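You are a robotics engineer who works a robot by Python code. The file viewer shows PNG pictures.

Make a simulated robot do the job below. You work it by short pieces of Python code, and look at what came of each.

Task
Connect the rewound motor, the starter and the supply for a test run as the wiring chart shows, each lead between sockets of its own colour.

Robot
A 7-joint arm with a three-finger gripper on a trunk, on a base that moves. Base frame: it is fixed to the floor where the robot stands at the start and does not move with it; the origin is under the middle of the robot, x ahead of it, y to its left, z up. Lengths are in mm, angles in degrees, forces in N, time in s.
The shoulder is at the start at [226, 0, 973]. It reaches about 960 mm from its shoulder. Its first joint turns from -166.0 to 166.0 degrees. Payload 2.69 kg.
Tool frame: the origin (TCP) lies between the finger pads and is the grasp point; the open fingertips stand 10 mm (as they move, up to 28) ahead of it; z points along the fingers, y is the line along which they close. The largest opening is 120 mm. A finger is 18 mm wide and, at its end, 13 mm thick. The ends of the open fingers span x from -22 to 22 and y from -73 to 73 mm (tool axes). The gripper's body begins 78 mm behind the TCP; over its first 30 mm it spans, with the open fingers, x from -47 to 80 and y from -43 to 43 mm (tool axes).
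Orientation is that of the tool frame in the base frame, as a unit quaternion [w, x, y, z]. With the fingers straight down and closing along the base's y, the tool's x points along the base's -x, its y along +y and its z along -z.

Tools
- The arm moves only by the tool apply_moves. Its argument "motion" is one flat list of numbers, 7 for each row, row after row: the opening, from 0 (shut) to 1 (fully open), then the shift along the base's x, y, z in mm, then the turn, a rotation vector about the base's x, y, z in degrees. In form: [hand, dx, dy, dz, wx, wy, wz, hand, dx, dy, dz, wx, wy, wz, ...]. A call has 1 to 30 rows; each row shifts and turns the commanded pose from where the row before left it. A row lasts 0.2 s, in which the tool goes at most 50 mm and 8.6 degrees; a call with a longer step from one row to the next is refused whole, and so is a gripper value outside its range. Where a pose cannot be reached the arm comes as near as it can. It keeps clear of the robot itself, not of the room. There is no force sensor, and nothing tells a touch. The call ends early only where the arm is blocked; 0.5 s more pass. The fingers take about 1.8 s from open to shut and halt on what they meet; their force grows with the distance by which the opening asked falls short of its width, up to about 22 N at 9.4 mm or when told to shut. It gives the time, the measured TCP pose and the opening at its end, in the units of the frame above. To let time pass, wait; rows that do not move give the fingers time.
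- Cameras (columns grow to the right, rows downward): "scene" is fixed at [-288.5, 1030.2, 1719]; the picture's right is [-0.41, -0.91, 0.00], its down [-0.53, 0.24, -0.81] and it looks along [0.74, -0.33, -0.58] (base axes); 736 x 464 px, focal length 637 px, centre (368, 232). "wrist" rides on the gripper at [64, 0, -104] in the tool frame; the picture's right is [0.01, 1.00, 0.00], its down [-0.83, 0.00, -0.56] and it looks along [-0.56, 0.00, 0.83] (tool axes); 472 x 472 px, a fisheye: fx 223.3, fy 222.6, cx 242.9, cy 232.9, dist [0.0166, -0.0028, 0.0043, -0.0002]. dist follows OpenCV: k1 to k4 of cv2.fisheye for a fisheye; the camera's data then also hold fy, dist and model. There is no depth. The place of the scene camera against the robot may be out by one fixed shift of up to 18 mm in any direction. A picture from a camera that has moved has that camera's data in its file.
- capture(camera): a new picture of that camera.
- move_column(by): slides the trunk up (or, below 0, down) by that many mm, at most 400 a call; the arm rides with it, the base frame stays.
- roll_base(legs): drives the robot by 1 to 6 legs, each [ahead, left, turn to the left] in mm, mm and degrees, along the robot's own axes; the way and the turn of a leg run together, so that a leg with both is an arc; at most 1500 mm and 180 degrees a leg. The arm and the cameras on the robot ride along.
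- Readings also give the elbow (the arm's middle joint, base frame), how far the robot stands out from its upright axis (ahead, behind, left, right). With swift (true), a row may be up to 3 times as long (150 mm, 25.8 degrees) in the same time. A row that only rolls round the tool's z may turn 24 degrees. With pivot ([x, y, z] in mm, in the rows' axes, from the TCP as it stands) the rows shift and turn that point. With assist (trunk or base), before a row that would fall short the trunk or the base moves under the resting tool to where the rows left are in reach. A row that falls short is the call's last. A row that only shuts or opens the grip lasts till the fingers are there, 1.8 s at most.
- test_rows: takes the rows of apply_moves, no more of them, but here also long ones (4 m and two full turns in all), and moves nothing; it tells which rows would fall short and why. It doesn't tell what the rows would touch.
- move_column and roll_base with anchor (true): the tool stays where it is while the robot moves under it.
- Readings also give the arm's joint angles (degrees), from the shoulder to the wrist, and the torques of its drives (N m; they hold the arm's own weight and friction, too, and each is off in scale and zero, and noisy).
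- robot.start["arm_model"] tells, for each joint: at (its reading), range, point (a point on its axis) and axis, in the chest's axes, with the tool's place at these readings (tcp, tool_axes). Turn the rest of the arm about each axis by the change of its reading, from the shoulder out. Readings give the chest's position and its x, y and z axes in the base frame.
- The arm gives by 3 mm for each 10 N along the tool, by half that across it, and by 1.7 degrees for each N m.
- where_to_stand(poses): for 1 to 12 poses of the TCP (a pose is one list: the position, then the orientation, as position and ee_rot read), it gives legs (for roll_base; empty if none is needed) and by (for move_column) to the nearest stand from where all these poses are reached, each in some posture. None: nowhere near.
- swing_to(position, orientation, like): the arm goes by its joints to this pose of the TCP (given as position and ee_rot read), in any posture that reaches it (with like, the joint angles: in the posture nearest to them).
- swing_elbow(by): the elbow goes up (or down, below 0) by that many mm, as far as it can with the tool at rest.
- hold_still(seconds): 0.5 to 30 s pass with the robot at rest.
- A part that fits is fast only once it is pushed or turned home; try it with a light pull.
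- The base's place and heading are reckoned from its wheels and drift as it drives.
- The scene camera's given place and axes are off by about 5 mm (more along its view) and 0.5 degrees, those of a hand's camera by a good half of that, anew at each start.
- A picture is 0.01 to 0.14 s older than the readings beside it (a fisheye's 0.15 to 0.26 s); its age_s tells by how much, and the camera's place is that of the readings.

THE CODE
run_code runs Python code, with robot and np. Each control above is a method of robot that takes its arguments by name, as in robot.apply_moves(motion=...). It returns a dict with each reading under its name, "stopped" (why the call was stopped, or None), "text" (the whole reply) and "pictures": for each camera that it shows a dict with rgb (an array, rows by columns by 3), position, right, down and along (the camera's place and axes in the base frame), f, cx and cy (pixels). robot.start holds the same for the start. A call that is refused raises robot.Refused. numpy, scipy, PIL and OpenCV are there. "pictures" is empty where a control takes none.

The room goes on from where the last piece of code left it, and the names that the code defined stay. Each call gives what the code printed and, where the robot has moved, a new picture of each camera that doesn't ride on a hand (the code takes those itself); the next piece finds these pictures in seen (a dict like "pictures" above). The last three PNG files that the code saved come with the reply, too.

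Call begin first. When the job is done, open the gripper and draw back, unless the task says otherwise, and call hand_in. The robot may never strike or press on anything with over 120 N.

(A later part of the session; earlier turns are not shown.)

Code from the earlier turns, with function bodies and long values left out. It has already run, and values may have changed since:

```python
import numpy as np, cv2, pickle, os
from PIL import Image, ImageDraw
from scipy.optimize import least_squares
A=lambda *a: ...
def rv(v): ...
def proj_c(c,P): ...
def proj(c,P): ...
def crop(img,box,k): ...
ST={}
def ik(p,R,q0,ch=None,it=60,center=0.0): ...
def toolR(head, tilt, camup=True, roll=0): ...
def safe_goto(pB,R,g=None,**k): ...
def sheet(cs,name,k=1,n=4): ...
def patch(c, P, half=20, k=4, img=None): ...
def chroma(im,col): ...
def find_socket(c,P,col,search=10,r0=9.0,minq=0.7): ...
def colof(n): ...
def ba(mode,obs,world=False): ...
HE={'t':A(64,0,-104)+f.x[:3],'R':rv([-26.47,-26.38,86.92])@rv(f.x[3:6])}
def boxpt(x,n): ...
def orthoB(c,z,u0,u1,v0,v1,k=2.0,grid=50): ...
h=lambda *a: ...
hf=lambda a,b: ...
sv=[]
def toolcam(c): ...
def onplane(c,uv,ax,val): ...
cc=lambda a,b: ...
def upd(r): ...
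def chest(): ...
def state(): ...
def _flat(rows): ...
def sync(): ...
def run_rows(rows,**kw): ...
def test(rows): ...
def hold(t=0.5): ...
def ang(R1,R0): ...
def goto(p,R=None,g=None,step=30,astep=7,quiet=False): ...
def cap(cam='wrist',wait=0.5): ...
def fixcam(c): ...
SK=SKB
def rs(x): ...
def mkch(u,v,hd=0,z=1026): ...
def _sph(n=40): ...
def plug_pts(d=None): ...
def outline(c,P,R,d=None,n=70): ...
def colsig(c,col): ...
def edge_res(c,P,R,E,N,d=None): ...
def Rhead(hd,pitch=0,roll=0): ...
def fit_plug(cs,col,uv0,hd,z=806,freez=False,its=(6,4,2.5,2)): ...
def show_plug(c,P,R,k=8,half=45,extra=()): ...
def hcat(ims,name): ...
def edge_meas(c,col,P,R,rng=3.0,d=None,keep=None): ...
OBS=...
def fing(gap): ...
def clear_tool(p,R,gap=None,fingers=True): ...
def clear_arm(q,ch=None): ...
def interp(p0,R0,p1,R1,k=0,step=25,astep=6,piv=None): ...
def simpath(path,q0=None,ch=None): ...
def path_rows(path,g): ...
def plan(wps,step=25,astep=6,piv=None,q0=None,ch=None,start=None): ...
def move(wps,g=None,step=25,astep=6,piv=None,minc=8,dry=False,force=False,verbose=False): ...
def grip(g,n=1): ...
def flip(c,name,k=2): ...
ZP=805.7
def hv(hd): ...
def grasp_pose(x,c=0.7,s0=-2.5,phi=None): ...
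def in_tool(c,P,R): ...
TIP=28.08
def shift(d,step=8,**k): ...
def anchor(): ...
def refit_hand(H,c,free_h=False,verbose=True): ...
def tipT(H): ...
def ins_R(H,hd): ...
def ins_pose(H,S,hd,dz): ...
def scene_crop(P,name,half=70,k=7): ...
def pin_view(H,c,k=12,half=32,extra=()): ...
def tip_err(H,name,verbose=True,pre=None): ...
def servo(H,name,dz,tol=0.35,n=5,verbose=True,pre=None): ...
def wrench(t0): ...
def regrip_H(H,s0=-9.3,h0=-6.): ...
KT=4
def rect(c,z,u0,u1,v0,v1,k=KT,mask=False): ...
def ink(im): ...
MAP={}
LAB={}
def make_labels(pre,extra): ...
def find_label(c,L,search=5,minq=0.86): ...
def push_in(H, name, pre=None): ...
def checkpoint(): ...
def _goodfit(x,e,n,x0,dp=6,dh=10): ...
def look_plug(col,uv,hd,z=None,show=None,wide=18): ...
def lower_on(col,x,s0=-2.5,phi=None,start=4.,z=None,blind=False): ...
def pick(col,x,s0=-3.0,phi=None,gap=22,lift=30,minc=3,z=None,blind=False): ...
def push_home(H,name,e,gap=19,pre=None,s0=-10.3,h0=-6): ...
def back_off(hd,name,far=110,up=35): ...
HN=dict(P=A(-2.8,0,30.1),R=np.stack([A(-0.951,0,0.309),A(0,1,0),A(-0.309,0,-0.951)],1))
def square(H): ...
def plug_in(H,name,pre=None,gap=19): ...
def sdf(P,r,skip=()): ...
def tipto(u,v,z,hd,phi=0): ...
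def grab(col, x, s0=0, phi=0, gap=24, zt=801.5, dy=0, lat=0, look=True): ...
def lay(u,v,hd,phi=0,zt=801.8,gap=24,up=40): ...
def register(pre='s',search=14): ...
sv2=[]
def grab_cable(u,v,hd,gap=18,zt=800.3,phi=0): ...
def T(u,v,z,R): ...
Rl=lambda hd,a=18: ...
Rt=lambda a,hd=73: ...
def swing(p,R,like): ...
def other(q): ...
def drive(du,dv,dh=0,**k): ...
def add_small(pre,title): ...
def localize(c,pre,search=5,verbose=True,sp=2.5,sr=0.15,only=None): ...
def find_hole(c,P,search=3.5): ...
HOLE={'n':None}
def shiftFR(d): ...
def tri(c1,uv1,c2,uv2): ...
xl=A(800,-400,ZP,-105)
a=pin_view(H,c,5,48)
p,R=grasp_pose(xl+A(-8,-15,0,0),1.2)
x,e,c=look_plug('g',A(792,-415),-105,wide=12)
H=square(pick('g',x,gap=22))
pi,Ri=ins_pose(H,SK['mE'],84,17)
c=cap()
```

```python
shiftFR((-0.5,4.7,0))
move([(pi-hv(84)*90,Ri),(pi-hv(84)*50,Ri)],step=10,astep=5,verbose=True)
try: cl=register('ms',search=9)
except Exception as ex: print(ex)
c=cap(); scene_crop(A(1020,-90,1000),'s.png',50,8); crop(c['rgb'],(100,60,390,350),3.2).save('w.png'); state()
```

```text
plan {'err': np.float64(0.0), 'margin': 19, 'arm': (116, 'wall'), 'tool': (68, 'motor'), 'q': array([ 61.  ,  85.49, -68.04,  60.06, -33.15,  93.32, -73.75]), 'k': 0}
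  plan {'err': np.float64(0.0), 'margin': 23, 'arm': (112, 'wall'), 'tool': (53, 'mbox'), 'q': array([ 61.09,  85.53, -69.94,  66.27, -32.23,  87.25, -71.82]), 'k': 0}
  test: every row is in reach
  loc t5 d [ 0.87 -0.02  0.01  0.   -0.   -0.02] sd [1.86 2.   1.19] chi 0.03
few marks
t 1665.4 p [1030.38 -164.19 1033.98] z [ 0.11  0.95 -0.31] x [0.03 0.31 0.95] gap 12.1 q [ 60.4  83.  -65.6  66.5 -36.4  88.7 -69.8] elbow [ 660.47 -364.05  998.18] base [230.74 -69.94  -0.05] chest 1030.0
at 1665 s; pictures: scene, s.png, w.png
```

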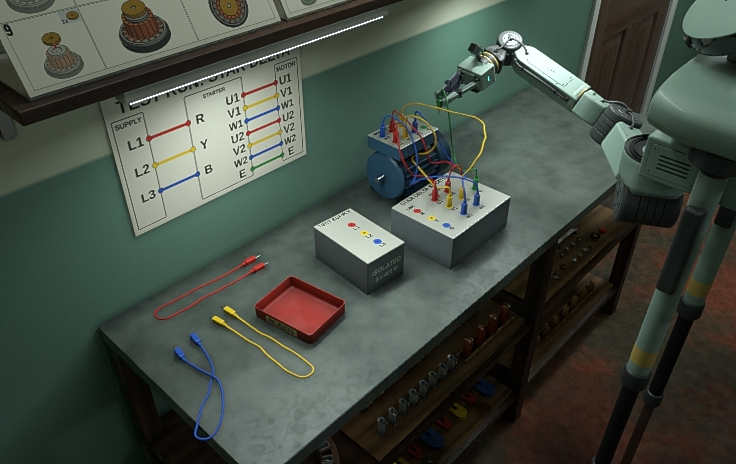

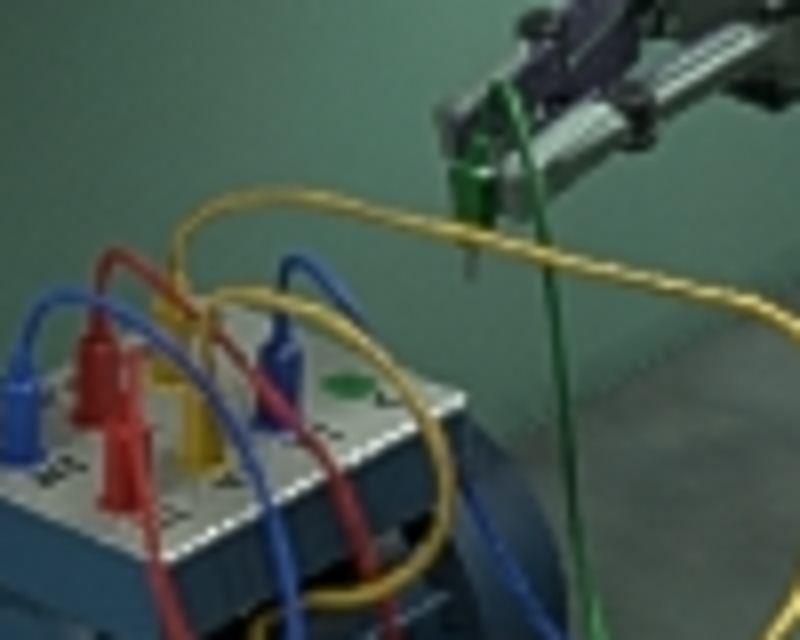

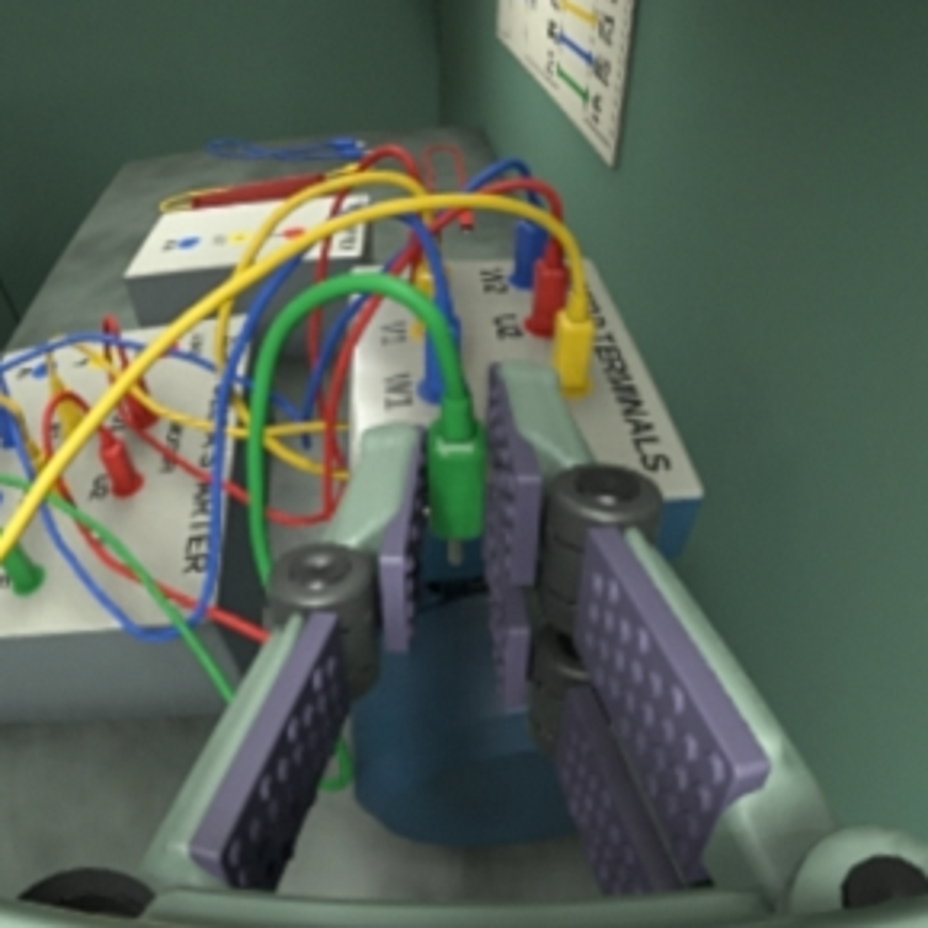

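```python
move([(pi,Ri)],step=8,verbose=True); HOLE['n']='mE'
e,cl=tip_err(H,'mE',pre='ms')
hcat([crop(cl['rgb'],(130,90,380,340),3.2),pin_view(H,cl,9,44,[SK['mE']])],'w.png')
```

```text
plan {'err': np.float64(0.0), 'margin': 27, 'arm': (106, 'wall'), 'tool': (32, 'mbox'), 'q': array([ 59.25,  83.52, -68.34,  72.31, -35.53,  81.66, -67.51]), 'k': 0}
  test: every row is in reach
  loc ome su2b d [ 0.5  -0.8  -0.19 -0.05 -0.04  0.36] sd [0.31 0.65 0.89] chi 0.37
  tip-socket [ 0.12 -2.72 19.29] tau [-0.28 25.99  8.41  3.11  2.07 -0.62 -0.03]
at 1668 s; pictures: scene, w.png
```

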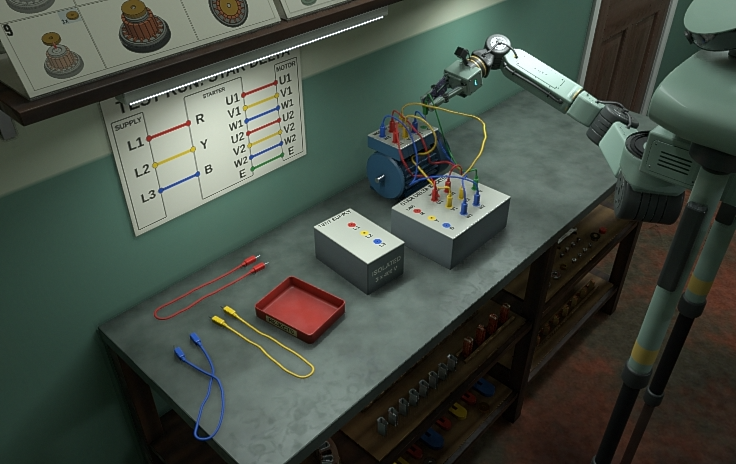

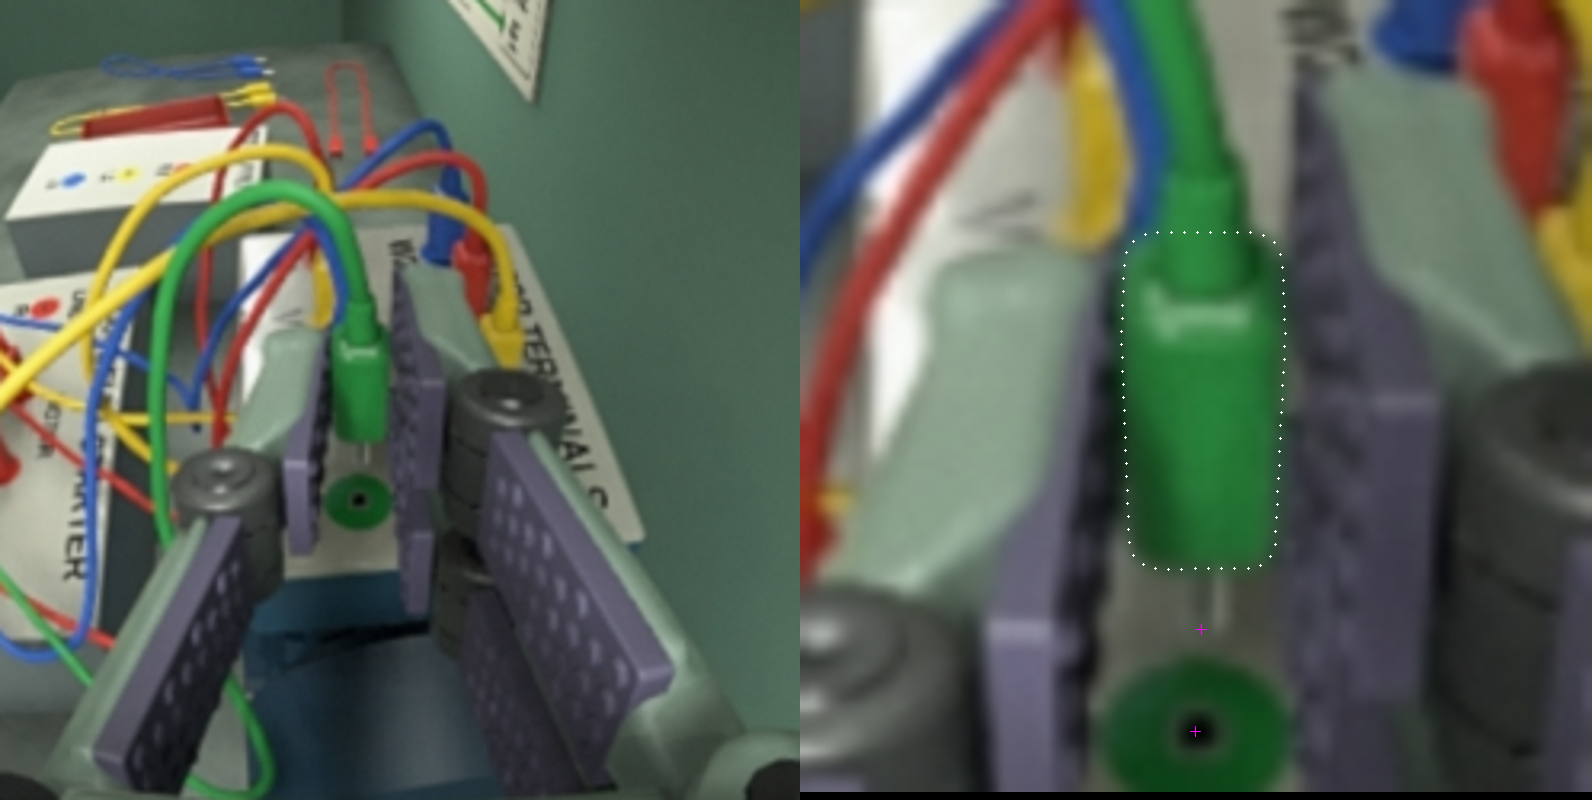

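```python
H['P']=H['P']+A(0,0.8,0); shiftFR(cl['dx'][:3])
e,cl=servo(H,'mE',10,tol=1,pre='ms'); e,cl=servo(H,'mE',5,tol=0.4,pre='ms')
hcat([crop(cl['rgb'],(130,90,380,340),3.2),pin_view(H,cl,9,44,[SK['mE']])],'w.png')
```

```text
loc ome su2b d [ 0.04  0.67  0.27 -0.03 -0.02  0.46] sd [0.31 0.64 0.89] chi 0.42
  tip-socket [ 0.95 -2.24 19.56] tau [-0.33 25.61  8.56  3.25  2.09 -0.6  -0.04]
  loc mv1 t3 t5 ome q7 q8 q11 q12 d [-0.59 -0.65  0.76  0.06 -0.04  0.56] sd [0.27 0.34 0.42] chi 0.59
  tip-socket [ 0.04 -0.99  9.57] tau [-0.33 25.65  8.56  3.11  2.1  -0.61 -0.04]
  loc mv1 t3 t5 ome q7 q8 q11 q12 d [-0.6  -0.68  0.83  0.06 -0.04  0.56] sd [0.27 0.35 0.42] chi 0.59
  tip-socket [ 0.03 -1.02  9.64] tau [-0.27 25.62  8.59  3.22  2.11 -0.57 -0.04]
  loc mv1 t3 t4 t5 mw2b q7 q8 q9 q10 q11 q12 su1b hole d [-0.73 -1.42  0.68  0.15 -0.17  0.29] sd [0.19 0.25 0.32] chi 0.6
  tip-socket [-0.42 -0.1   5.21] tau [-0.49 25.6   8.47  3.19  2.11 -0.62 -0.01]
  loc t3 t4 t5 q7 q8 q9 q10 q11 q12 sv1b su1b d [ 0.66  0.69  0.85 -0.01 -0.07  0.35] sd [0.47 0.39 0.58] chi 0.3
  tip-socket [0.77 1.28 3.66] tau [-0.01 25.48  8.47  3.38  2.09 -0.61 -0.03]
  loc t3 t4 t5 q7 q8 q9 q10 q11 q12 su2b su1b hole d [ 0.63 -0.72  0.63 -0.02 -0.21  0.3 ] sd [0.2  0.23 0.29] chi 0.39
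  tip-socket [-0.36 -1.19  6.04] tau [-0.3  25.    8.65  3.32  2.06 -0.59 -0.01]
  loc t3 t4 t5 mw2b q7 q8 q9 q10 q11 q12 hole d [ 0.12 -0.99  1.45  0.06 -0.17  0.36] sd [0.22 0.31 0.39] chi 0.53
  tip-socket [-0.33 -0.02  5.1 ] tau [-0.01 25.61  8.6   3.19  2.09 -0.56 -0.03]
at 1675 s; pictures: scene, w.png
```

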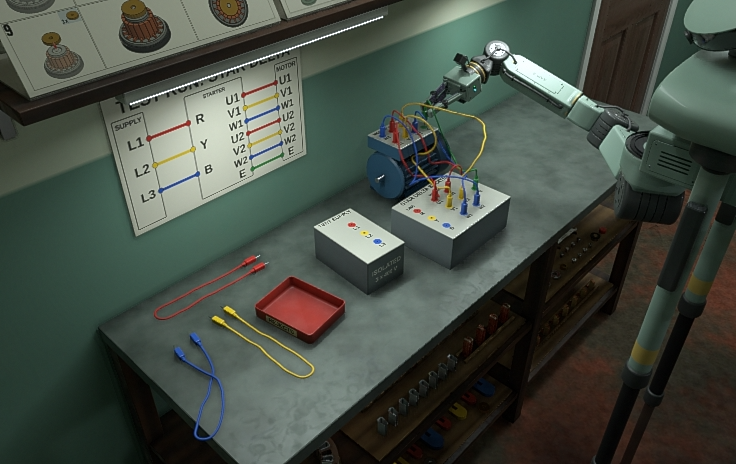

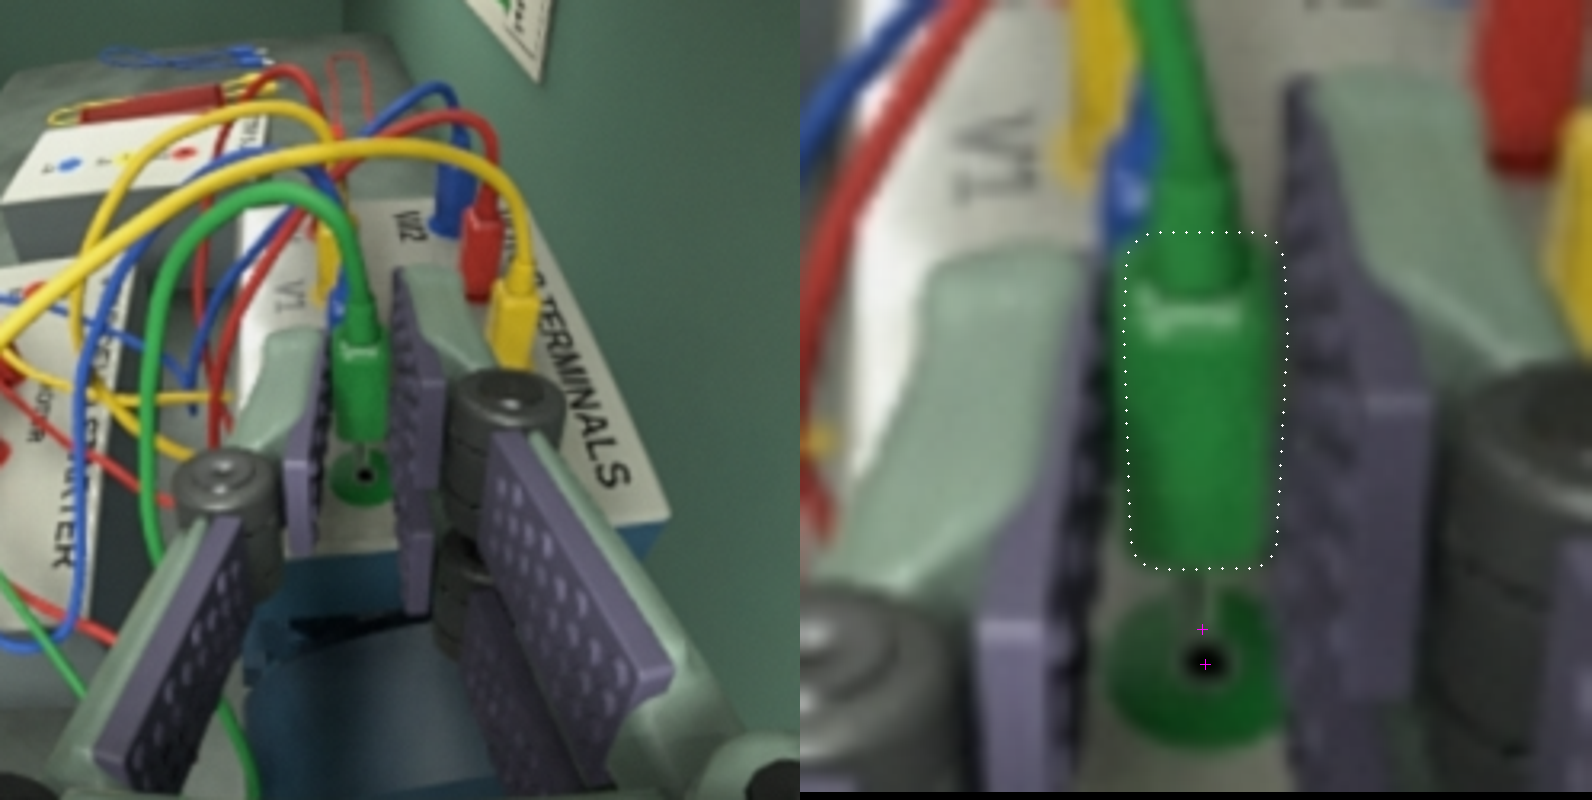

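```python
H['P']=H['P']-A(0,0.4,0)
e,cl=push_in(H,'mE','ms'); HOLE['n']=None; H2=push_home(H,'mE',e,19,'ms'); state()
```

```text
in: room 12.5 last [-13.76   0.65   0.53 -11.76   8.71  12.  ] entry [-1.76  0.68  0.82 -3.26  2.56  9.  ]
  home: gap 11.9 from -11.7 travel,F [[-0.2, 5.0], [-0.2, 8.6], [-1.8, 9.2], [-1.9, 13.3], [-1.8, 17.8], [-1.5, 22.0]] => depth 13.2 finger over panel 3.1 pull 0.3 moved 0.05
t 1705.5 p [1035.67 -107.26 1004.59] z [ 0.1   0.95 -0.31] x [0.03 0.31 0.95] gap 19.4 q [ 59.3  78.6 -67.6  74.7 -40.1  80.9 -68. ] elbow [ 668.61 -359.64  978.69] base [231.24 -70.74  -0.05] chest 1037.3
at 1706 s; pictures: scene, home.png
```

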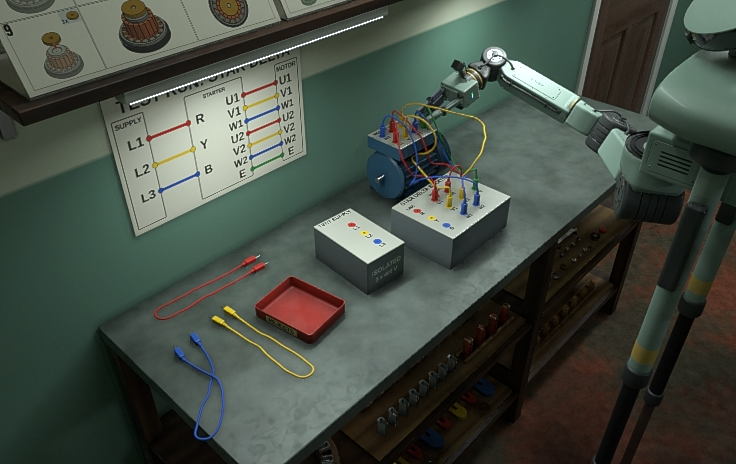

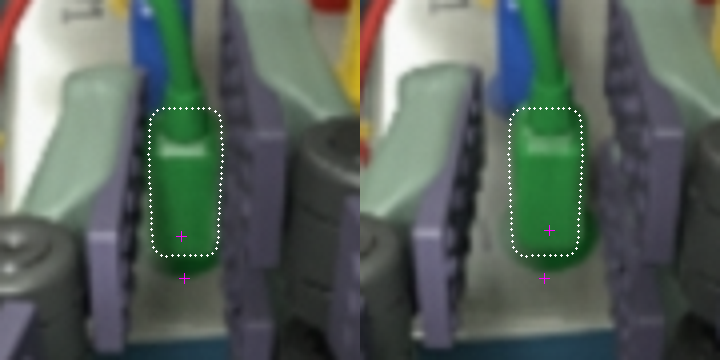

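```python
back_off(84,'mE',120,20)
move([T(980,-270,1060,toolR(78,55))],step=15)
c=cap(); Image.fromarray(c['rgb']).resize((944,944),Image.BICUBIC).save('w.png'); scene_crop(A(950,-30,950),'s.png',80,6); state()
```

```text
t 1710.5 p [ 974.21 -293.25 1077.09] z [ 0.17  0.8  -0.57] x [0.11 0.56 0.82] gap 19.4 q [ 69.2  93.1 -64.   61.  -43.5 101.8 -69.1] elbow [ 611.8  -390.4  1066.39] base [231.24 -70.74  -0.05] chest 1037.3
at 1711 s; pictures: scene, w.png, s.png
```

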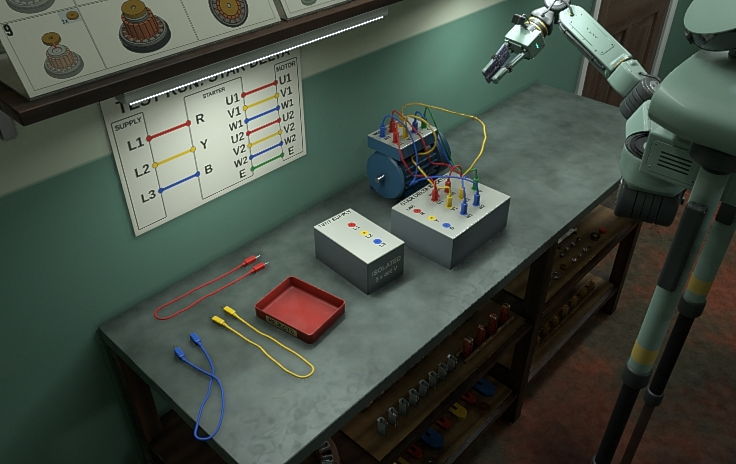

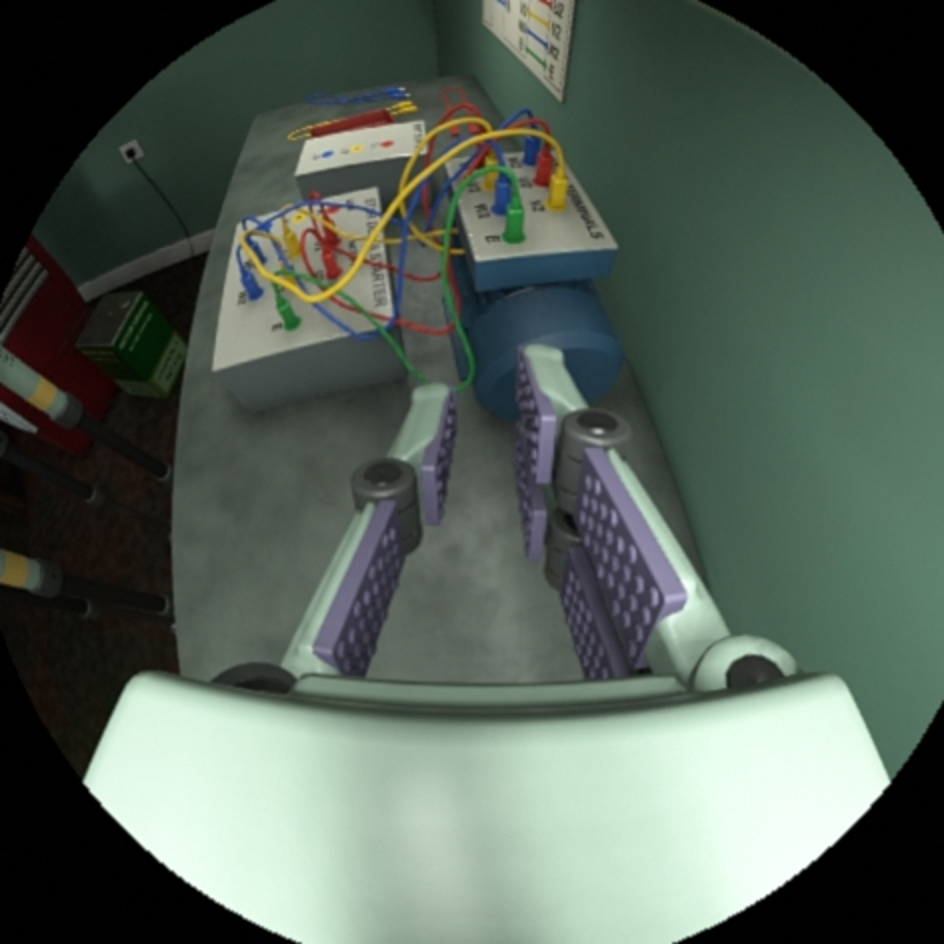

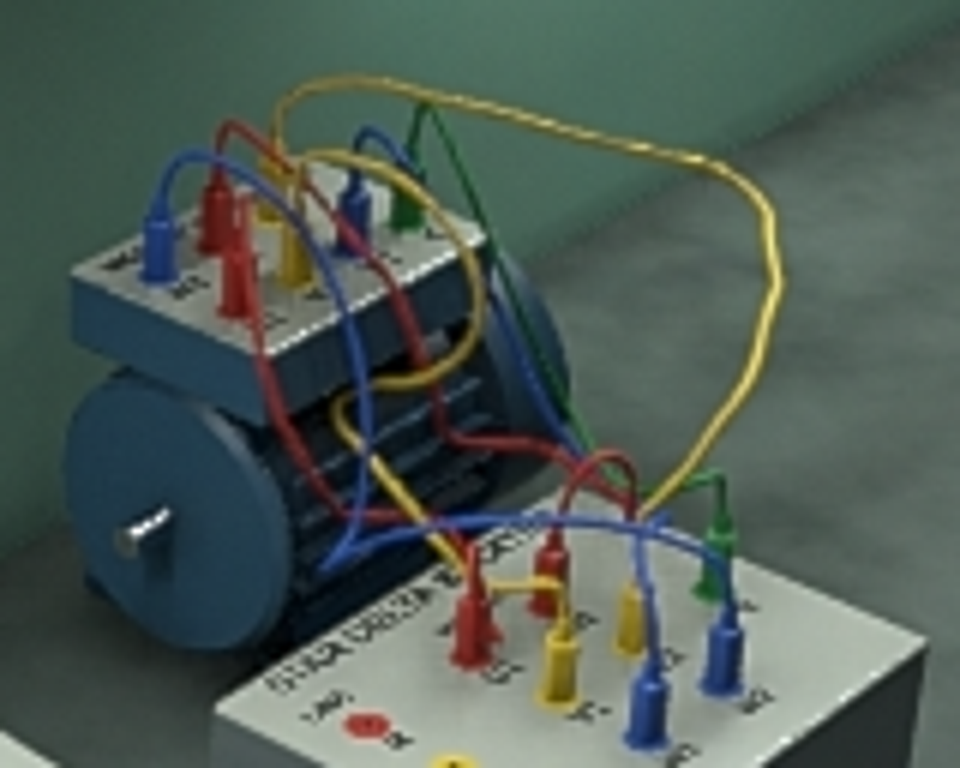

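```python
OBS['wires']=((778,-175,888),(1100,68,985)); OBS['wires2']=((850,-180,888),(1100,55,1062))
move([T(860,-330,1080,toolR(70,50))],step=20,verbose=True)
drive(-200,0)
move([T(720,-200,1120,toolR(30,45))],step=20,verbose=True)
drive(0,300); state()
print(len(sv2),len(sv), [c['i'] for c in sv2],[c['i'] for c in sv])
hcat([Image.fromarray(c['rgb']) for c in sv2],'w.png')
```

```text
plan {'err': np.float64(0.0), 'margin': 14, 'arm': (47, 'lamp2'), 'tool': (37, 'lamp2'), 'q': array([ 92.1 ,  97.87, -66.52,  79.  , -36.36,  98.82, -65.42]), 'k': 0}
  test: every row is in reach
  plan {'err': np.float64(0.0), 'margin': 18, 'arm': (284, 'shelf'), 'tool': (136, 'wires2'), 'q': array([ 93.65, 103.8 , -56.12, 110.9 , -60.83,  69.91,  -2.43]), 'k': 0}
  test: every row is in reach
t 1720.6 p [ 701.18   91.95 1140.49] z [ 0.61  0.35 -0.7 ] x [0.61 0.35 0.71] gap 19.4 q [ 97.7 110.5 -59.2 110.  -53.   64.4  -6.8] elbow [ 238.47  -96.56 1171.79] base [ 31.86 234.85  -0.45] chest 1028.1
4 2 [335, 336, 337, 338] [18, 19]
at 1721 s; pictures: scene, w.png
```

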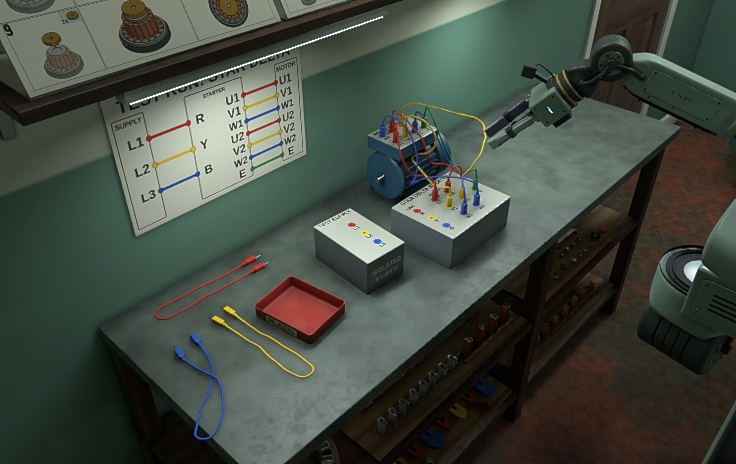

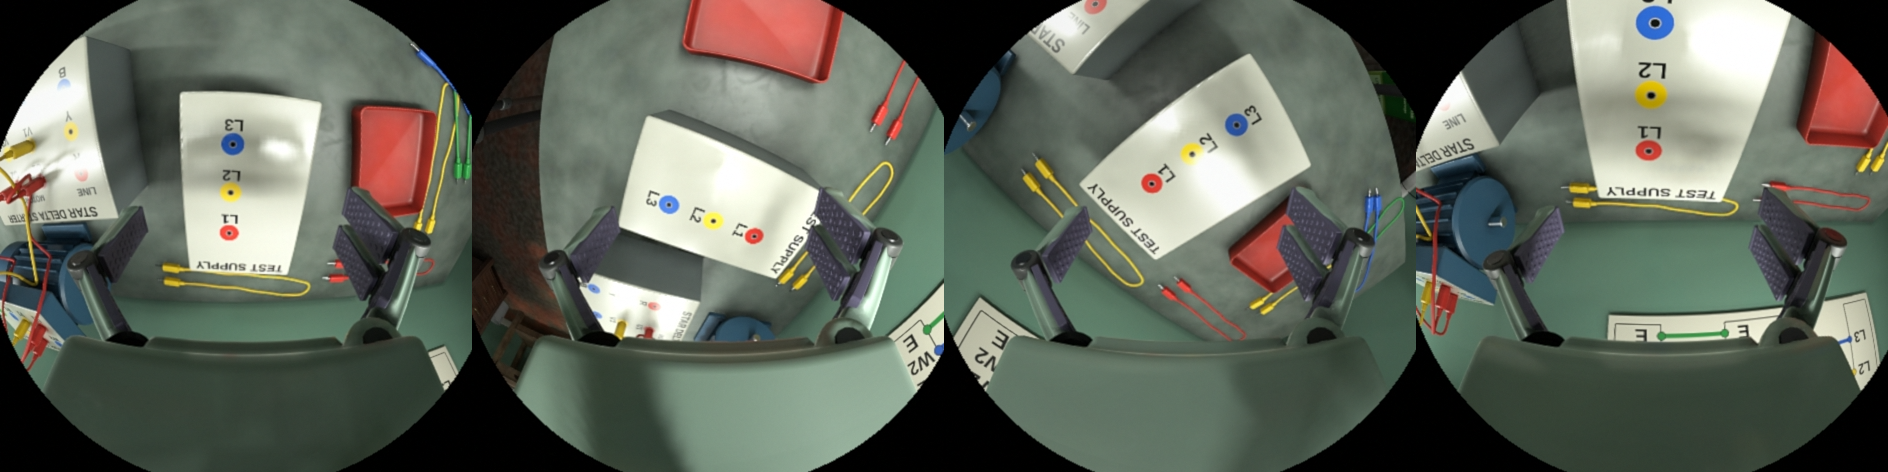

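```python
grip(1); sv3=[]
move([T(830,170,1010,toolR(0,50))],g=1,step=20,verbose=True)
cl=register(search=20); cl=register(search=6)
for w in (T(830,170,1010,toolR(0,50)),T(860,215,975,toolR(-5,62)),T(900,265,950,toolR(-3,66)),T(930,262,990,toolR(-3,42))):
    move([w],step=20); sv3.append(cap())
hcat([Image.fromarray(c['rgb']) for c in sv3],'w.png'); state()
for c in sv3: localize(c,'s')
```

```text
plan {'err': np.float64(0.0), 'margin': 15, 'arm': (218, 'wires'), 'tool': (40, 'wires'), 'q': array([  72.43,   99.64,  -70.11,  122.29, -111.3 ,   70.91,   56.06]), 'k': 0}
  test: every row is in reach
  loc sB sR sY sw1 sb su1 sr sy t0 t1 t2 t3 t6 t7 line d [ 1.8   2.59  0.56  0.   -0.1   0.82] sd [0.36 0.3  0.44] chi 0.38
  loc sB sR sY sw1 sb su1 sr sy t0 t1 t2 t3 t6 t7 line d [-0.08 -0.02  0.73 -0.01 -0.08  0.  ] sd [0.35 0.3  0.44] chi 0.33
t 1731.6 p [ 911.13  265.96 1010.69] z [ 0.67 -0.04 -0.74] x [ 0.74 -0.04  0.67] gap 120.2 q [  47.   108.6  -82.2   97.9 -106.4   72.4   60.7] elbow [ 513.49    7.95 1145.19] base [ 32.6  226.33   0.37] chest 1027.7
  loc sB sR sY sw1 sb su1 sr sy t0 t1 t2 t3 t6 t7 line d [-0.83 -0.07  0.25  0.03 -0.04  0.08] sd [0.34 0.31 0.45] chi 0.33
  loc sB sR sw2 sb sy t0 t1 t4 line d [-0.41 -0.64 -0.42  0.01 -0.07  0.05] sd [0.35 0.28 0.44] chi 0.33
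  loc sv1 t2 t3 t4 d [-0.88 -0.22  0.55 -0.03 -0.02 -0.09] sd [0.95 0.66 0.66] chi 0.23
  loc sw1 d [-0.89 -1.03  0.3  -0.03  0.02 -0.03] sd [1.44 1.45 1.12] chi 0.23
at 1732 s; pictures: scene, w.png
```

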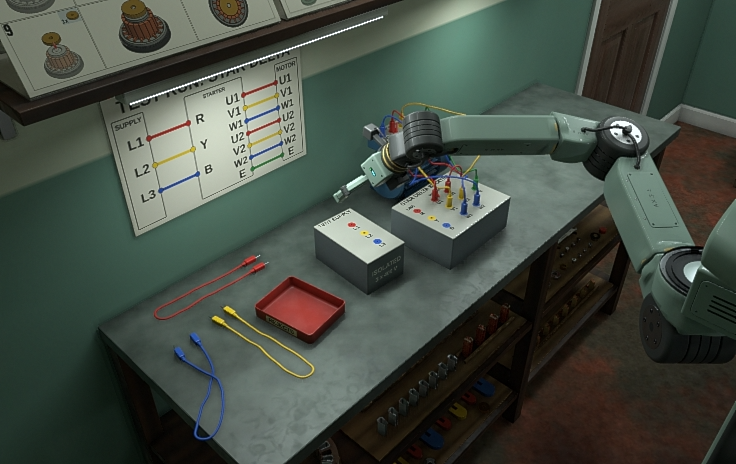

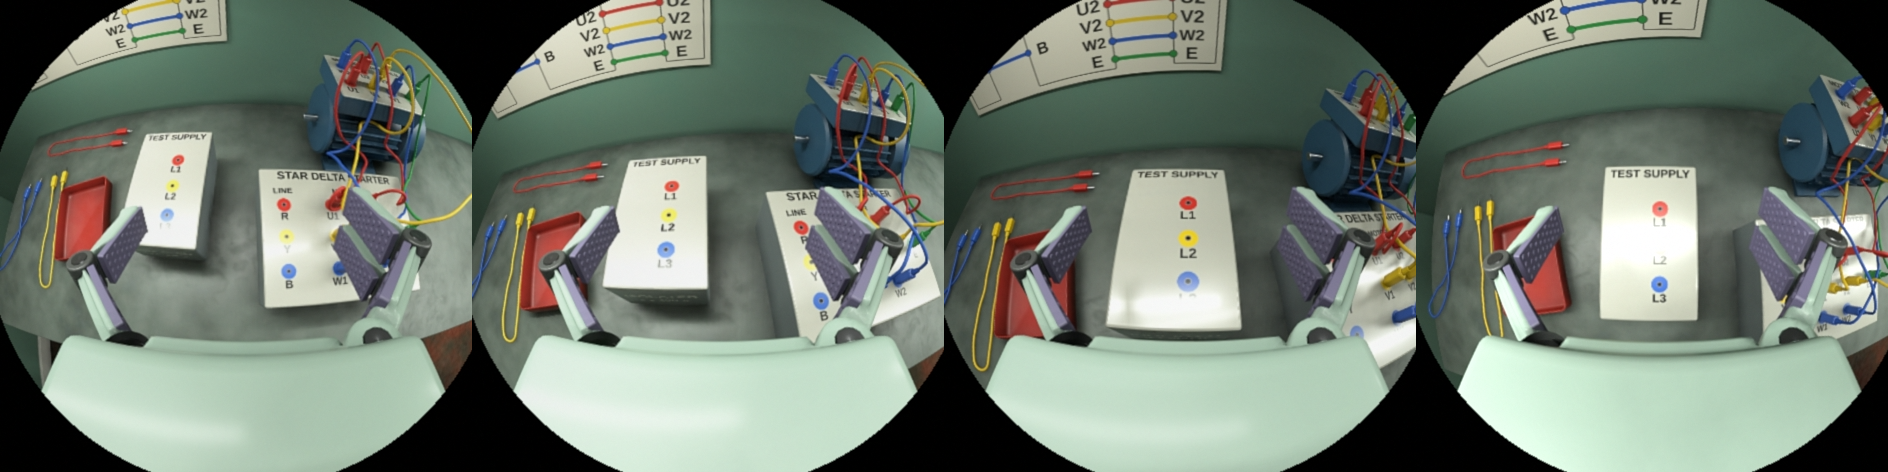

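```python
names=['pL1','pL2','pL3']; print([colof(n) for n in names],[SK[n] for n in names])
views=[localize(c,'s',verbose=False) if i<2 else c for i,c in enumerate(sv3)]+list(sv2)
obs=[]
for k,c in enumerate(views):
    for n in names:
        P=SK[n].copy(); P[2]=888.4
        uv=proj(c,P)
        if np.hypot(uv[0]-243,uv[1]-233)>220: continue
        f=find_socket(c,P,colof(n),search=9,r0=9,minq=0.6)
        if f: print(k,n,f['P'],round(f['r'],2),round(f['rms'],2))
        if f and f['rms']<0.25 and abs(f['r']-9)<0.6: obs.append((k,n,f['uv']))
def model(x): return {n:A(x[0],x[1],x[2])+hv(x[3])*(1-i)*x[4] for i,n in enumerate(names)}
def poses(x):
    out=[]
    for k,c in enumerate(views):
        d=x[8+6*k:14+6*k]; p=c['tp']+d[:3]; R=rv(d[3:])@c['tR']
        if k>=4: Rz=rv([0,0,x[7]]); p=A(909,264,0)+Rz@(p-A(909,264,0))+A(x[5],x[6],0); R=Rz@R
        out.append((p,R))
    return out
def res(x):
    M=model(x); Ps=poses(x); r=[]
    for k,n,uv in obs:
        p,R=Ps[k]; r+=list((proj_c(views[k],(M[n]-p-R@HE['t'])@(R@HE['R']))-uv)/0.15)
    for k in range(len(views)):
        d=x[8+6*k:14+6*k]; r+=list(d[:3]/(0.4 if k<2 else 0.9))+list(d[3:]/0.13)
    return np.r_[r,(x[4]-42)/0.1,x[5:8]/A(5,5,1)]
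f=least_squares(res,np.r_[909,264,889,-3,42,np.zeros(3+6*len(views))],loss='soft_l1',f_scale=2)
print(f.x[:8],np.sqrt(np.diag(np.linalg.inv(f.jac.T@f.jac)))[:8],np.sqrt(np.mean(f.fun**2))); print(model(f.x)); print(f.x[8:].reshape(-1,6))
print({k:(v if k!='T' else v.shape) for k,v in MAP['s'].items()}, {k:(v if k!='T' else v.shape) for k,v in MAP['p'].items()})
```

```text
['r', 'y', 'b'] [array([950.68, 261.21, 891.  ]), array([908.76, 263.72, 891.  ]), array([866.83, 266.22, 891.  ])]
0 pL1 [952.39 261.33 888.4 ] 8.67 0.19
0 pL2 [910.59 263.79 888.4 ] 8.92 0.14
0 pL3 [868.78 266.19 888.4 ] 8.71 0.2
1 pL1 [952.37 261.18 888.4 ] 8.72 0.11
1 pL2 [910.69 263.67 888.4 ] 8.9 0.19
1 pL3 [868.78 266.13 888.4 ] 8.92 0.12
2 pL1 [953.48 262.17 888.4 ] 8.79 0.16
2 pL2 [911.75 264.62 888.4 ] 8.73 0.08
2 pL3 [870.02 267.11 888.4 ] 8.99 0.11
3 pL1 [952.75 261.6  888.4 ] 8.82 0.14
3 pL3 [869.58 266.61 888.4 ] 8.82 0.13
4 pL1 [952.37 260.81 888.4 ] 8.87 0.16
4 pL2 [910.32 263.35 888.4 ] 8.88 0.07
4 pL3 [868.21 265.83 888.4 ] 9.02 0.09
5 pL1 [950.99 262.47 888.4 ] 8.85 0.15
5 pL2 [909.23 264.84 888.4 ] 8.8 0.11
5 pL3 [867.48 267.1  888.4 ] 8.91 0.11
6 pL1 [950.9 262.4 888.4] 8.89 0.09
6 pL2 [909.12 264.74 888.4 ] 8.79 0.47
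6 pL3 [866.99 267.49 888.4 ] 8.97 0.06
7 pL1 [952.58 262.23 888.4 ] 8.94 0.06
7 pL2 [910.6 264.8 888.4] 8.83 0.03
7 pL3 [868.56 267.4  888.4 ] 9.02 0.04
[911.08 263.94 888.08  -3.39  41.97   1.38  -0.46   0.03] [0.43 0.36 0.54 0.1  0.09 0.62 0.61 0.14] 0.3604819806328126
{'pL1': array([952.98, 261.46, 888.08]), 'pL2': array([911.08, 263.94, 888.08]), 'pL3': array([869.18, 266.42, 888.08])}
[[ 0.09  0.02  0.07  0.02 -0.03 -0.03]
 [ 0.11  0.13  0.07  0.03 -0.03  0.  ]
 [-0.98 -0.64  0.19 -0.02 -0.   -0.  ]
 [-0.18 -0.13  0.95 -0.01  0.    0.02]
 [-0.29  0.99 -0.91  0.03  0.02 -0.  ]
 [ 0.33 -0.07  0.2  -0.01 -0.06 -0.09]
 [ 0.74 -0.48 -0.51 -0.01 -0.03  0.03]
 [-0.73 -0.36 -0.67 -0.01  0.    0.08]]
{'bx': (755, 942, -86, 152), 'z': np.float64(888.3598749190211), 'T': (749, 953)} {'bx': (820, 1006, 213, 335), 'z': np.float64(891.0), 'T': (745, 489)}
at 1732 s; pictures: none, as the robot has not moved
```

```python
M=model(f.x)
for n in names: SK[n]=A(M[n][0],M[n][1],888.25)
vs=[]
for c,(p,R) in zip(views,poses(f.x)):
    d=dict(c); d['tp']=p; d['tR']=R; vs.append(fixcam(d))
bx=(820,1006,213,335); ims=[];ks=[]
for c in vs:
    im,uv=rect(c,888.25,*bx,mask=True); k=ink(im); ok=(np.hypot(uv[...,0]-243,uv[...,1]-233)<228)&(uv[...,1]>3)&(uv[...,1]<335)
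    ks.append(np.where(ok,k,np.nan)); ims.append(Image.fromarray(im).resize((244,372)))
import warnings; warnings.simplefilter('ignore')
Tm=np.nan_to_num(np.nanmedian(np.stack([ks[i] for i in (2,4,5,6,7,1)]),0)).astype(np.float32)
MAP['p']=dict(bx=bx,z=888.25,T=Tm)
hcat(ims,'w.png'); Image.fromarray((255-255*Tm).astype(np.uint8)).save('o.png')
print([(L['n'],L['P'][:2],L['a']/KT,L['b']/KT) for L in LAB['m'] if L['n'][0] in 'tq'][:9])
```

```text
[('t0', array([1101.,   23.]), 7.0, 11.0), ('t1', array([1101.25,    3.  ]), 7.0, 11.0), ('t2', array([1101.5,  -18. ]), 7.0, 11.0), ('t3', array([1101.75,  -40.  ]), 7.0, 11.0), ('t4', array([1102.,  -62.]), 7.0, 11.0), ('t5', array([1102.25,  -84.  ]), 7.0, 11.0), ('q0', array([1101.,   28.]), 7.0, 6.0), ('q1', array([1101. ,   18.5]), 7.0, 6.0), ('q2', array([1101.25,    9.  ]), 7.0, 6.0)]
at 1732 s; pictures: w.png, o.png
```

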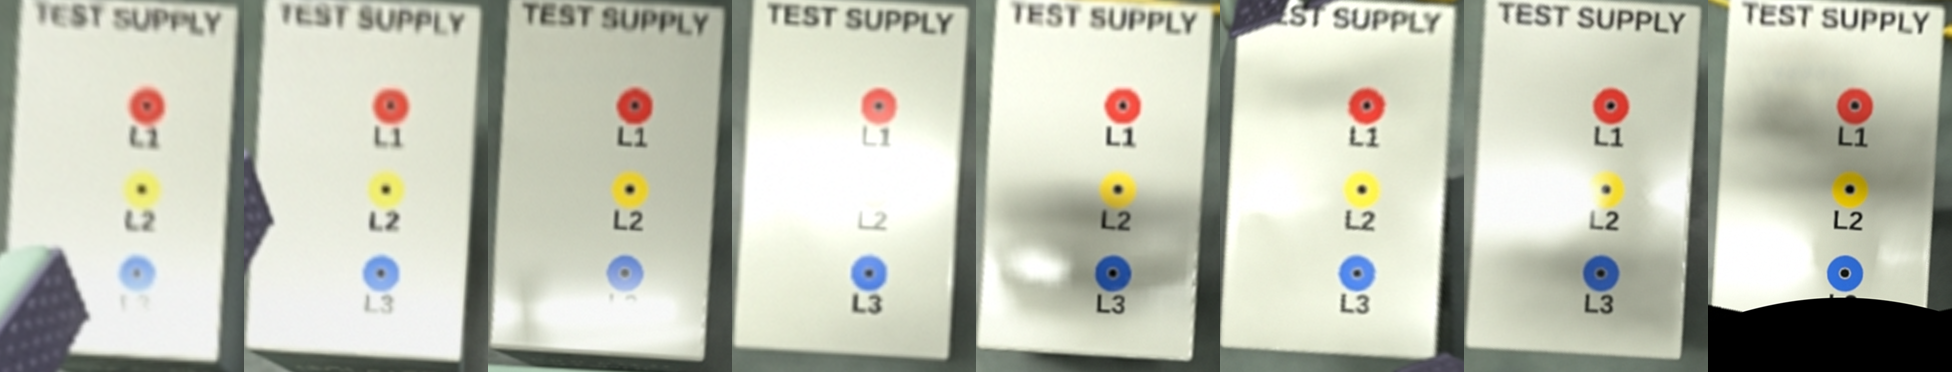

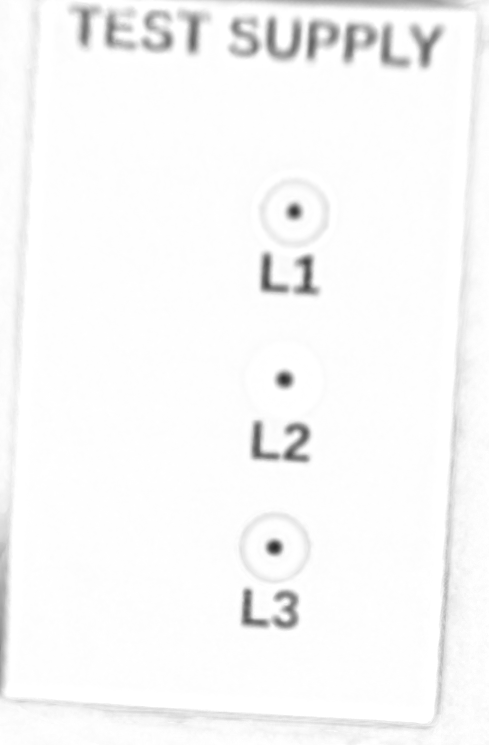

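```python
tu=lambda v: 994.4+(v-224)*(999.3-994.4)/94
make_labels('p',[('tp%d'%i,tu(v),v,6.5,11) for i,v in enumerate((308,290,271,252,234))])
add_small('p',[('qp%d'%i,tu(v),v,6.5,6) for i,v in enumerate(np.arange(312,226,-9.4))])
OBS['supply']=((825,223,800),(890,334,889)); OBS['supply2']=((890,215,800),(1007,330,889))
for c in sv3: localize(c,'p')
checkpoint()
c=sv3[3]; xr1,e1,n1=fit_plug([c],'r',A(1072,434),-90,ZP); xr2,e2,n2=fit_plug([c],'r',A(1107,434),-90,ZP); print(xr1,e1,n1,xr2,e2,n2)
orthoB(c,805,950,1170,340,760,2.5).save('o.png')
# reach study
qs=ST['q'].copy()
for b in ((260,355),(200,300),(120,280),(60,250)):
    ch=mkch(b[0],b[1],0)
    for nm,(p,R) in dict(pick1=grasp_pose(A(1072,434,ZP,-90),1),pick2=grasp_pose(A(1107,434,ZP,-90),1),L1f=ins_pose(HN,SK['pL1'],0,0),L1l=ins_pose(HN,SK['pL1'],-80,0),Rf=ins_pose(HN,SK['sR'],-12,0),Rl=ins_pose(HN,SK['sR'],-70,0),Yf=ins_pose(HN,SK['sY'],-12,0),Bf=ins_pose(HN,SK['sB'],-12,0),L3f=ins_pose(HN,SK['pL3'],0,0)).items():
        q0=A(50,100,-80,100,-100,80,60 if nm[0]!='p' else 100); q,e=ik(p,R,q0,ch,it=60,center=0.15)
        print(b,nm,round(e,1),q.round(),clear_arm(q,ch)[1],round(clear_arm(q,ch)[0]),clear_tool(p,R,12)[1],round(clear_tool(p,R,12)[0]))
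```

```text
loc pL1 pL2 pL3 pl1 pl2 tp1 tp2 tp3 tp4 qp0 qp3 qp5 qp6 qp8 qp9 d [-0.41  0.29  0.27  0.01 -0.02  0.  ] sd [0.48 0.57 0.74] chi 0.17
  loc pL1 pL2 pL3 pl1 pl2 pl3 tp0 tp1 tp2 tp3 tp4 qp0 qp3 qp5 qp6 qp7 qp8 qp9 d [-0.33 -0.45  0.2   0.01 -0.01  0.02] sd [0.25 0.32 0.58] chi 0.18
  loc pL1 pL2 pL3 pl1 pl2 tp0 tp1 tp2 tp3 tp4 qp0 qp1 qp2 qp3 qp4 qp5 qp6 qp7 qp8 qp9 d [-1.11 -0.6   0.51 -0.06 -0.02  0.04] sd [0.16 0.19 0.44] chi 0.29
  loc pL1 pL3 pl1 pl2 pl3 tp0 tp1 tp2 tp3 tp4 qp0 qp1 qp2 qp3 qp4 qp5 qp6 qp7 qp8 qp9 d [-0.28 -0.14  1.48  0.02 -0.03 -0.01] sd [0.34 0.32 0.3 ] chi 0.27
[1068.93  440.52  805.7   -93.17] 0.2923116260806464 [56] [1102.75  439.13  805.7   -93.52] 0.31406153972827633 [55]
(260, 355) pick1 0.0 [  22.  102. -101.   77.  -86.   97.  -38.] wall 47 bench 4
(260, 355) pick2 0.0 [  18.  101. -102.   66.  -88.   97.  -44.] wall 12 wall 2
(260, 355) L1f 89.8 [ 102.   54.  -88.  147. -155.   67.   41.] bench 61 supply2 12
(260, 355) L1l 16.2 [  25.  124. -122.  114.  -97.  115.  154.] tray 116 supply2 12
(260, 355) Rf 80.1 [ 129.   51.  -87.  147. -140.   60.   27.] starter 100 starter 13
(260, 355) Rl 0.7 [  64.  120. -108.  140. -126.  115.  143.] supply 69 starter 13
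(260, 355) Yf 144.0 [ 143.   56.  -92.  147. -133.   53.   25.] starter 134 starter 13
(260, 355) Bf 197.3 [ 157.   67.  -95.  147. -125.   40.   21.] bench 161 starter 13
(260, 355) L3f 350.8 [ 139.   61. -106.  147. -148.   54.   35.] bench 81 supply 12
(200, 300) pick1 0.0 [   6.   99. -102.   50.  -89.   99.  -48.] wall 47 bench 4
(200, 300) pick2 0.0 [  -4.   95. -100.   28.  -95.   99.  -60.] wall 12 wall 2
(200, 300) L1f 3.7 [  82.   68.  -89.  146. -164.   71.   62.] starter 90 supply2 12
(200, 300) L1l 1.5 [  13.  122. -128.   98.  -96.  115.  147.] tray 120 supply2 12
(200, 300) Rf 56.9 [ 108.   56.  -88.  147. -157.   68.   45.] starter 100 starter 13
(200, 300) Rl 0.5 [  49.  120. -112.  129. -119.  115.  144.] supply 69 starter 13
(200, 300) Yf 147.9 [ 121.   54.  -92.  147. -153.   66.   40.] starter 114 starter 13
(200, 300) Bf 245.6 [ 139.   56.  -98.  147. -147.   59.   35.] bench 126 starter 13
(200, 300) L3f 202.9 [  96.   71.  -96.  147. -164.   72.   66.] starter 83 supply 12
(120, 280) pick1 49.3 [ -5.  95. -99.  26. -96.  98. -60.] wall 92 bench 4
(120, 280) pick2 81.3 [ -8.  94. -99.  19. -98.  98. -65.] wall 86 wall 2
(120, 280) L1f 5.0 [  69.   77.  -89.  132. -164.   67.   70.] starter 99 supply2 12
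(120, 280) L1l 2.0 [   7.  113. -128.   77. -105.  115.  134.] tray 120 supply2 12
(120, 280) Rf 0.0 [  91.   67.  -87.  140. -163.   68.   60.] starter 117 starter 13
(120, 280) Rl 0.0 [  41.  116. -113.  113. -123.  113.  135.] supply 69 starter 13
(120, 280) Yf 0.0 [  98.   62.  -87.  147. -162.   70.   54.] starter 150 starter 13
(120, 280) Bf 88.8 [ 107.   60.  -90.  147. -160.   69.   52.] bench 154 starter 13
(120, 280) L3f 22.5 [  77.   77.  -92.  147. -164.   74.   74.] bench 148 supply 12
(60, 250) pick1 113.0 [ -15.   93. -101.    7.  -97.   96.  -69.] supply 137 bench 4
(60, 250) pick2 151.1 [ -17.   93. -100.    2.  -99.   95.  -72.] supply 138 wall 2
(60, 250) L1f 1.4 [  59.   83.  -90.  121. -164.   64.   77.] starter 103 supply2 12
(60, 250) L1l 0.0 [  -1.  104. -125.   53. -116.  115.  120.] tray 120 supply2 12
(60, 250) Rf 8.4 [  79.   80.  -90.  131. -164.   68.   75.] starter 117 starter 13
(60, 250) Rl 0.0 [  32.  113. -116.   99. -123.  111.  130.] supply 69 starter 13
(60, 250) Yf 12.7 [  85.   77.  -90.  139. -164.   70.   73.] starter 150 starter 13
(60, 250) Bf 14.6 [  91.   73.  -90.  146. -164.   72.   68.] bench 174 starter 13
(60, 250) L3f 16.1 [  66.   86.  -93.  136. -164.   72.   84.] bench 155 supply 12
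at 1732 s; pictures: o.png
```

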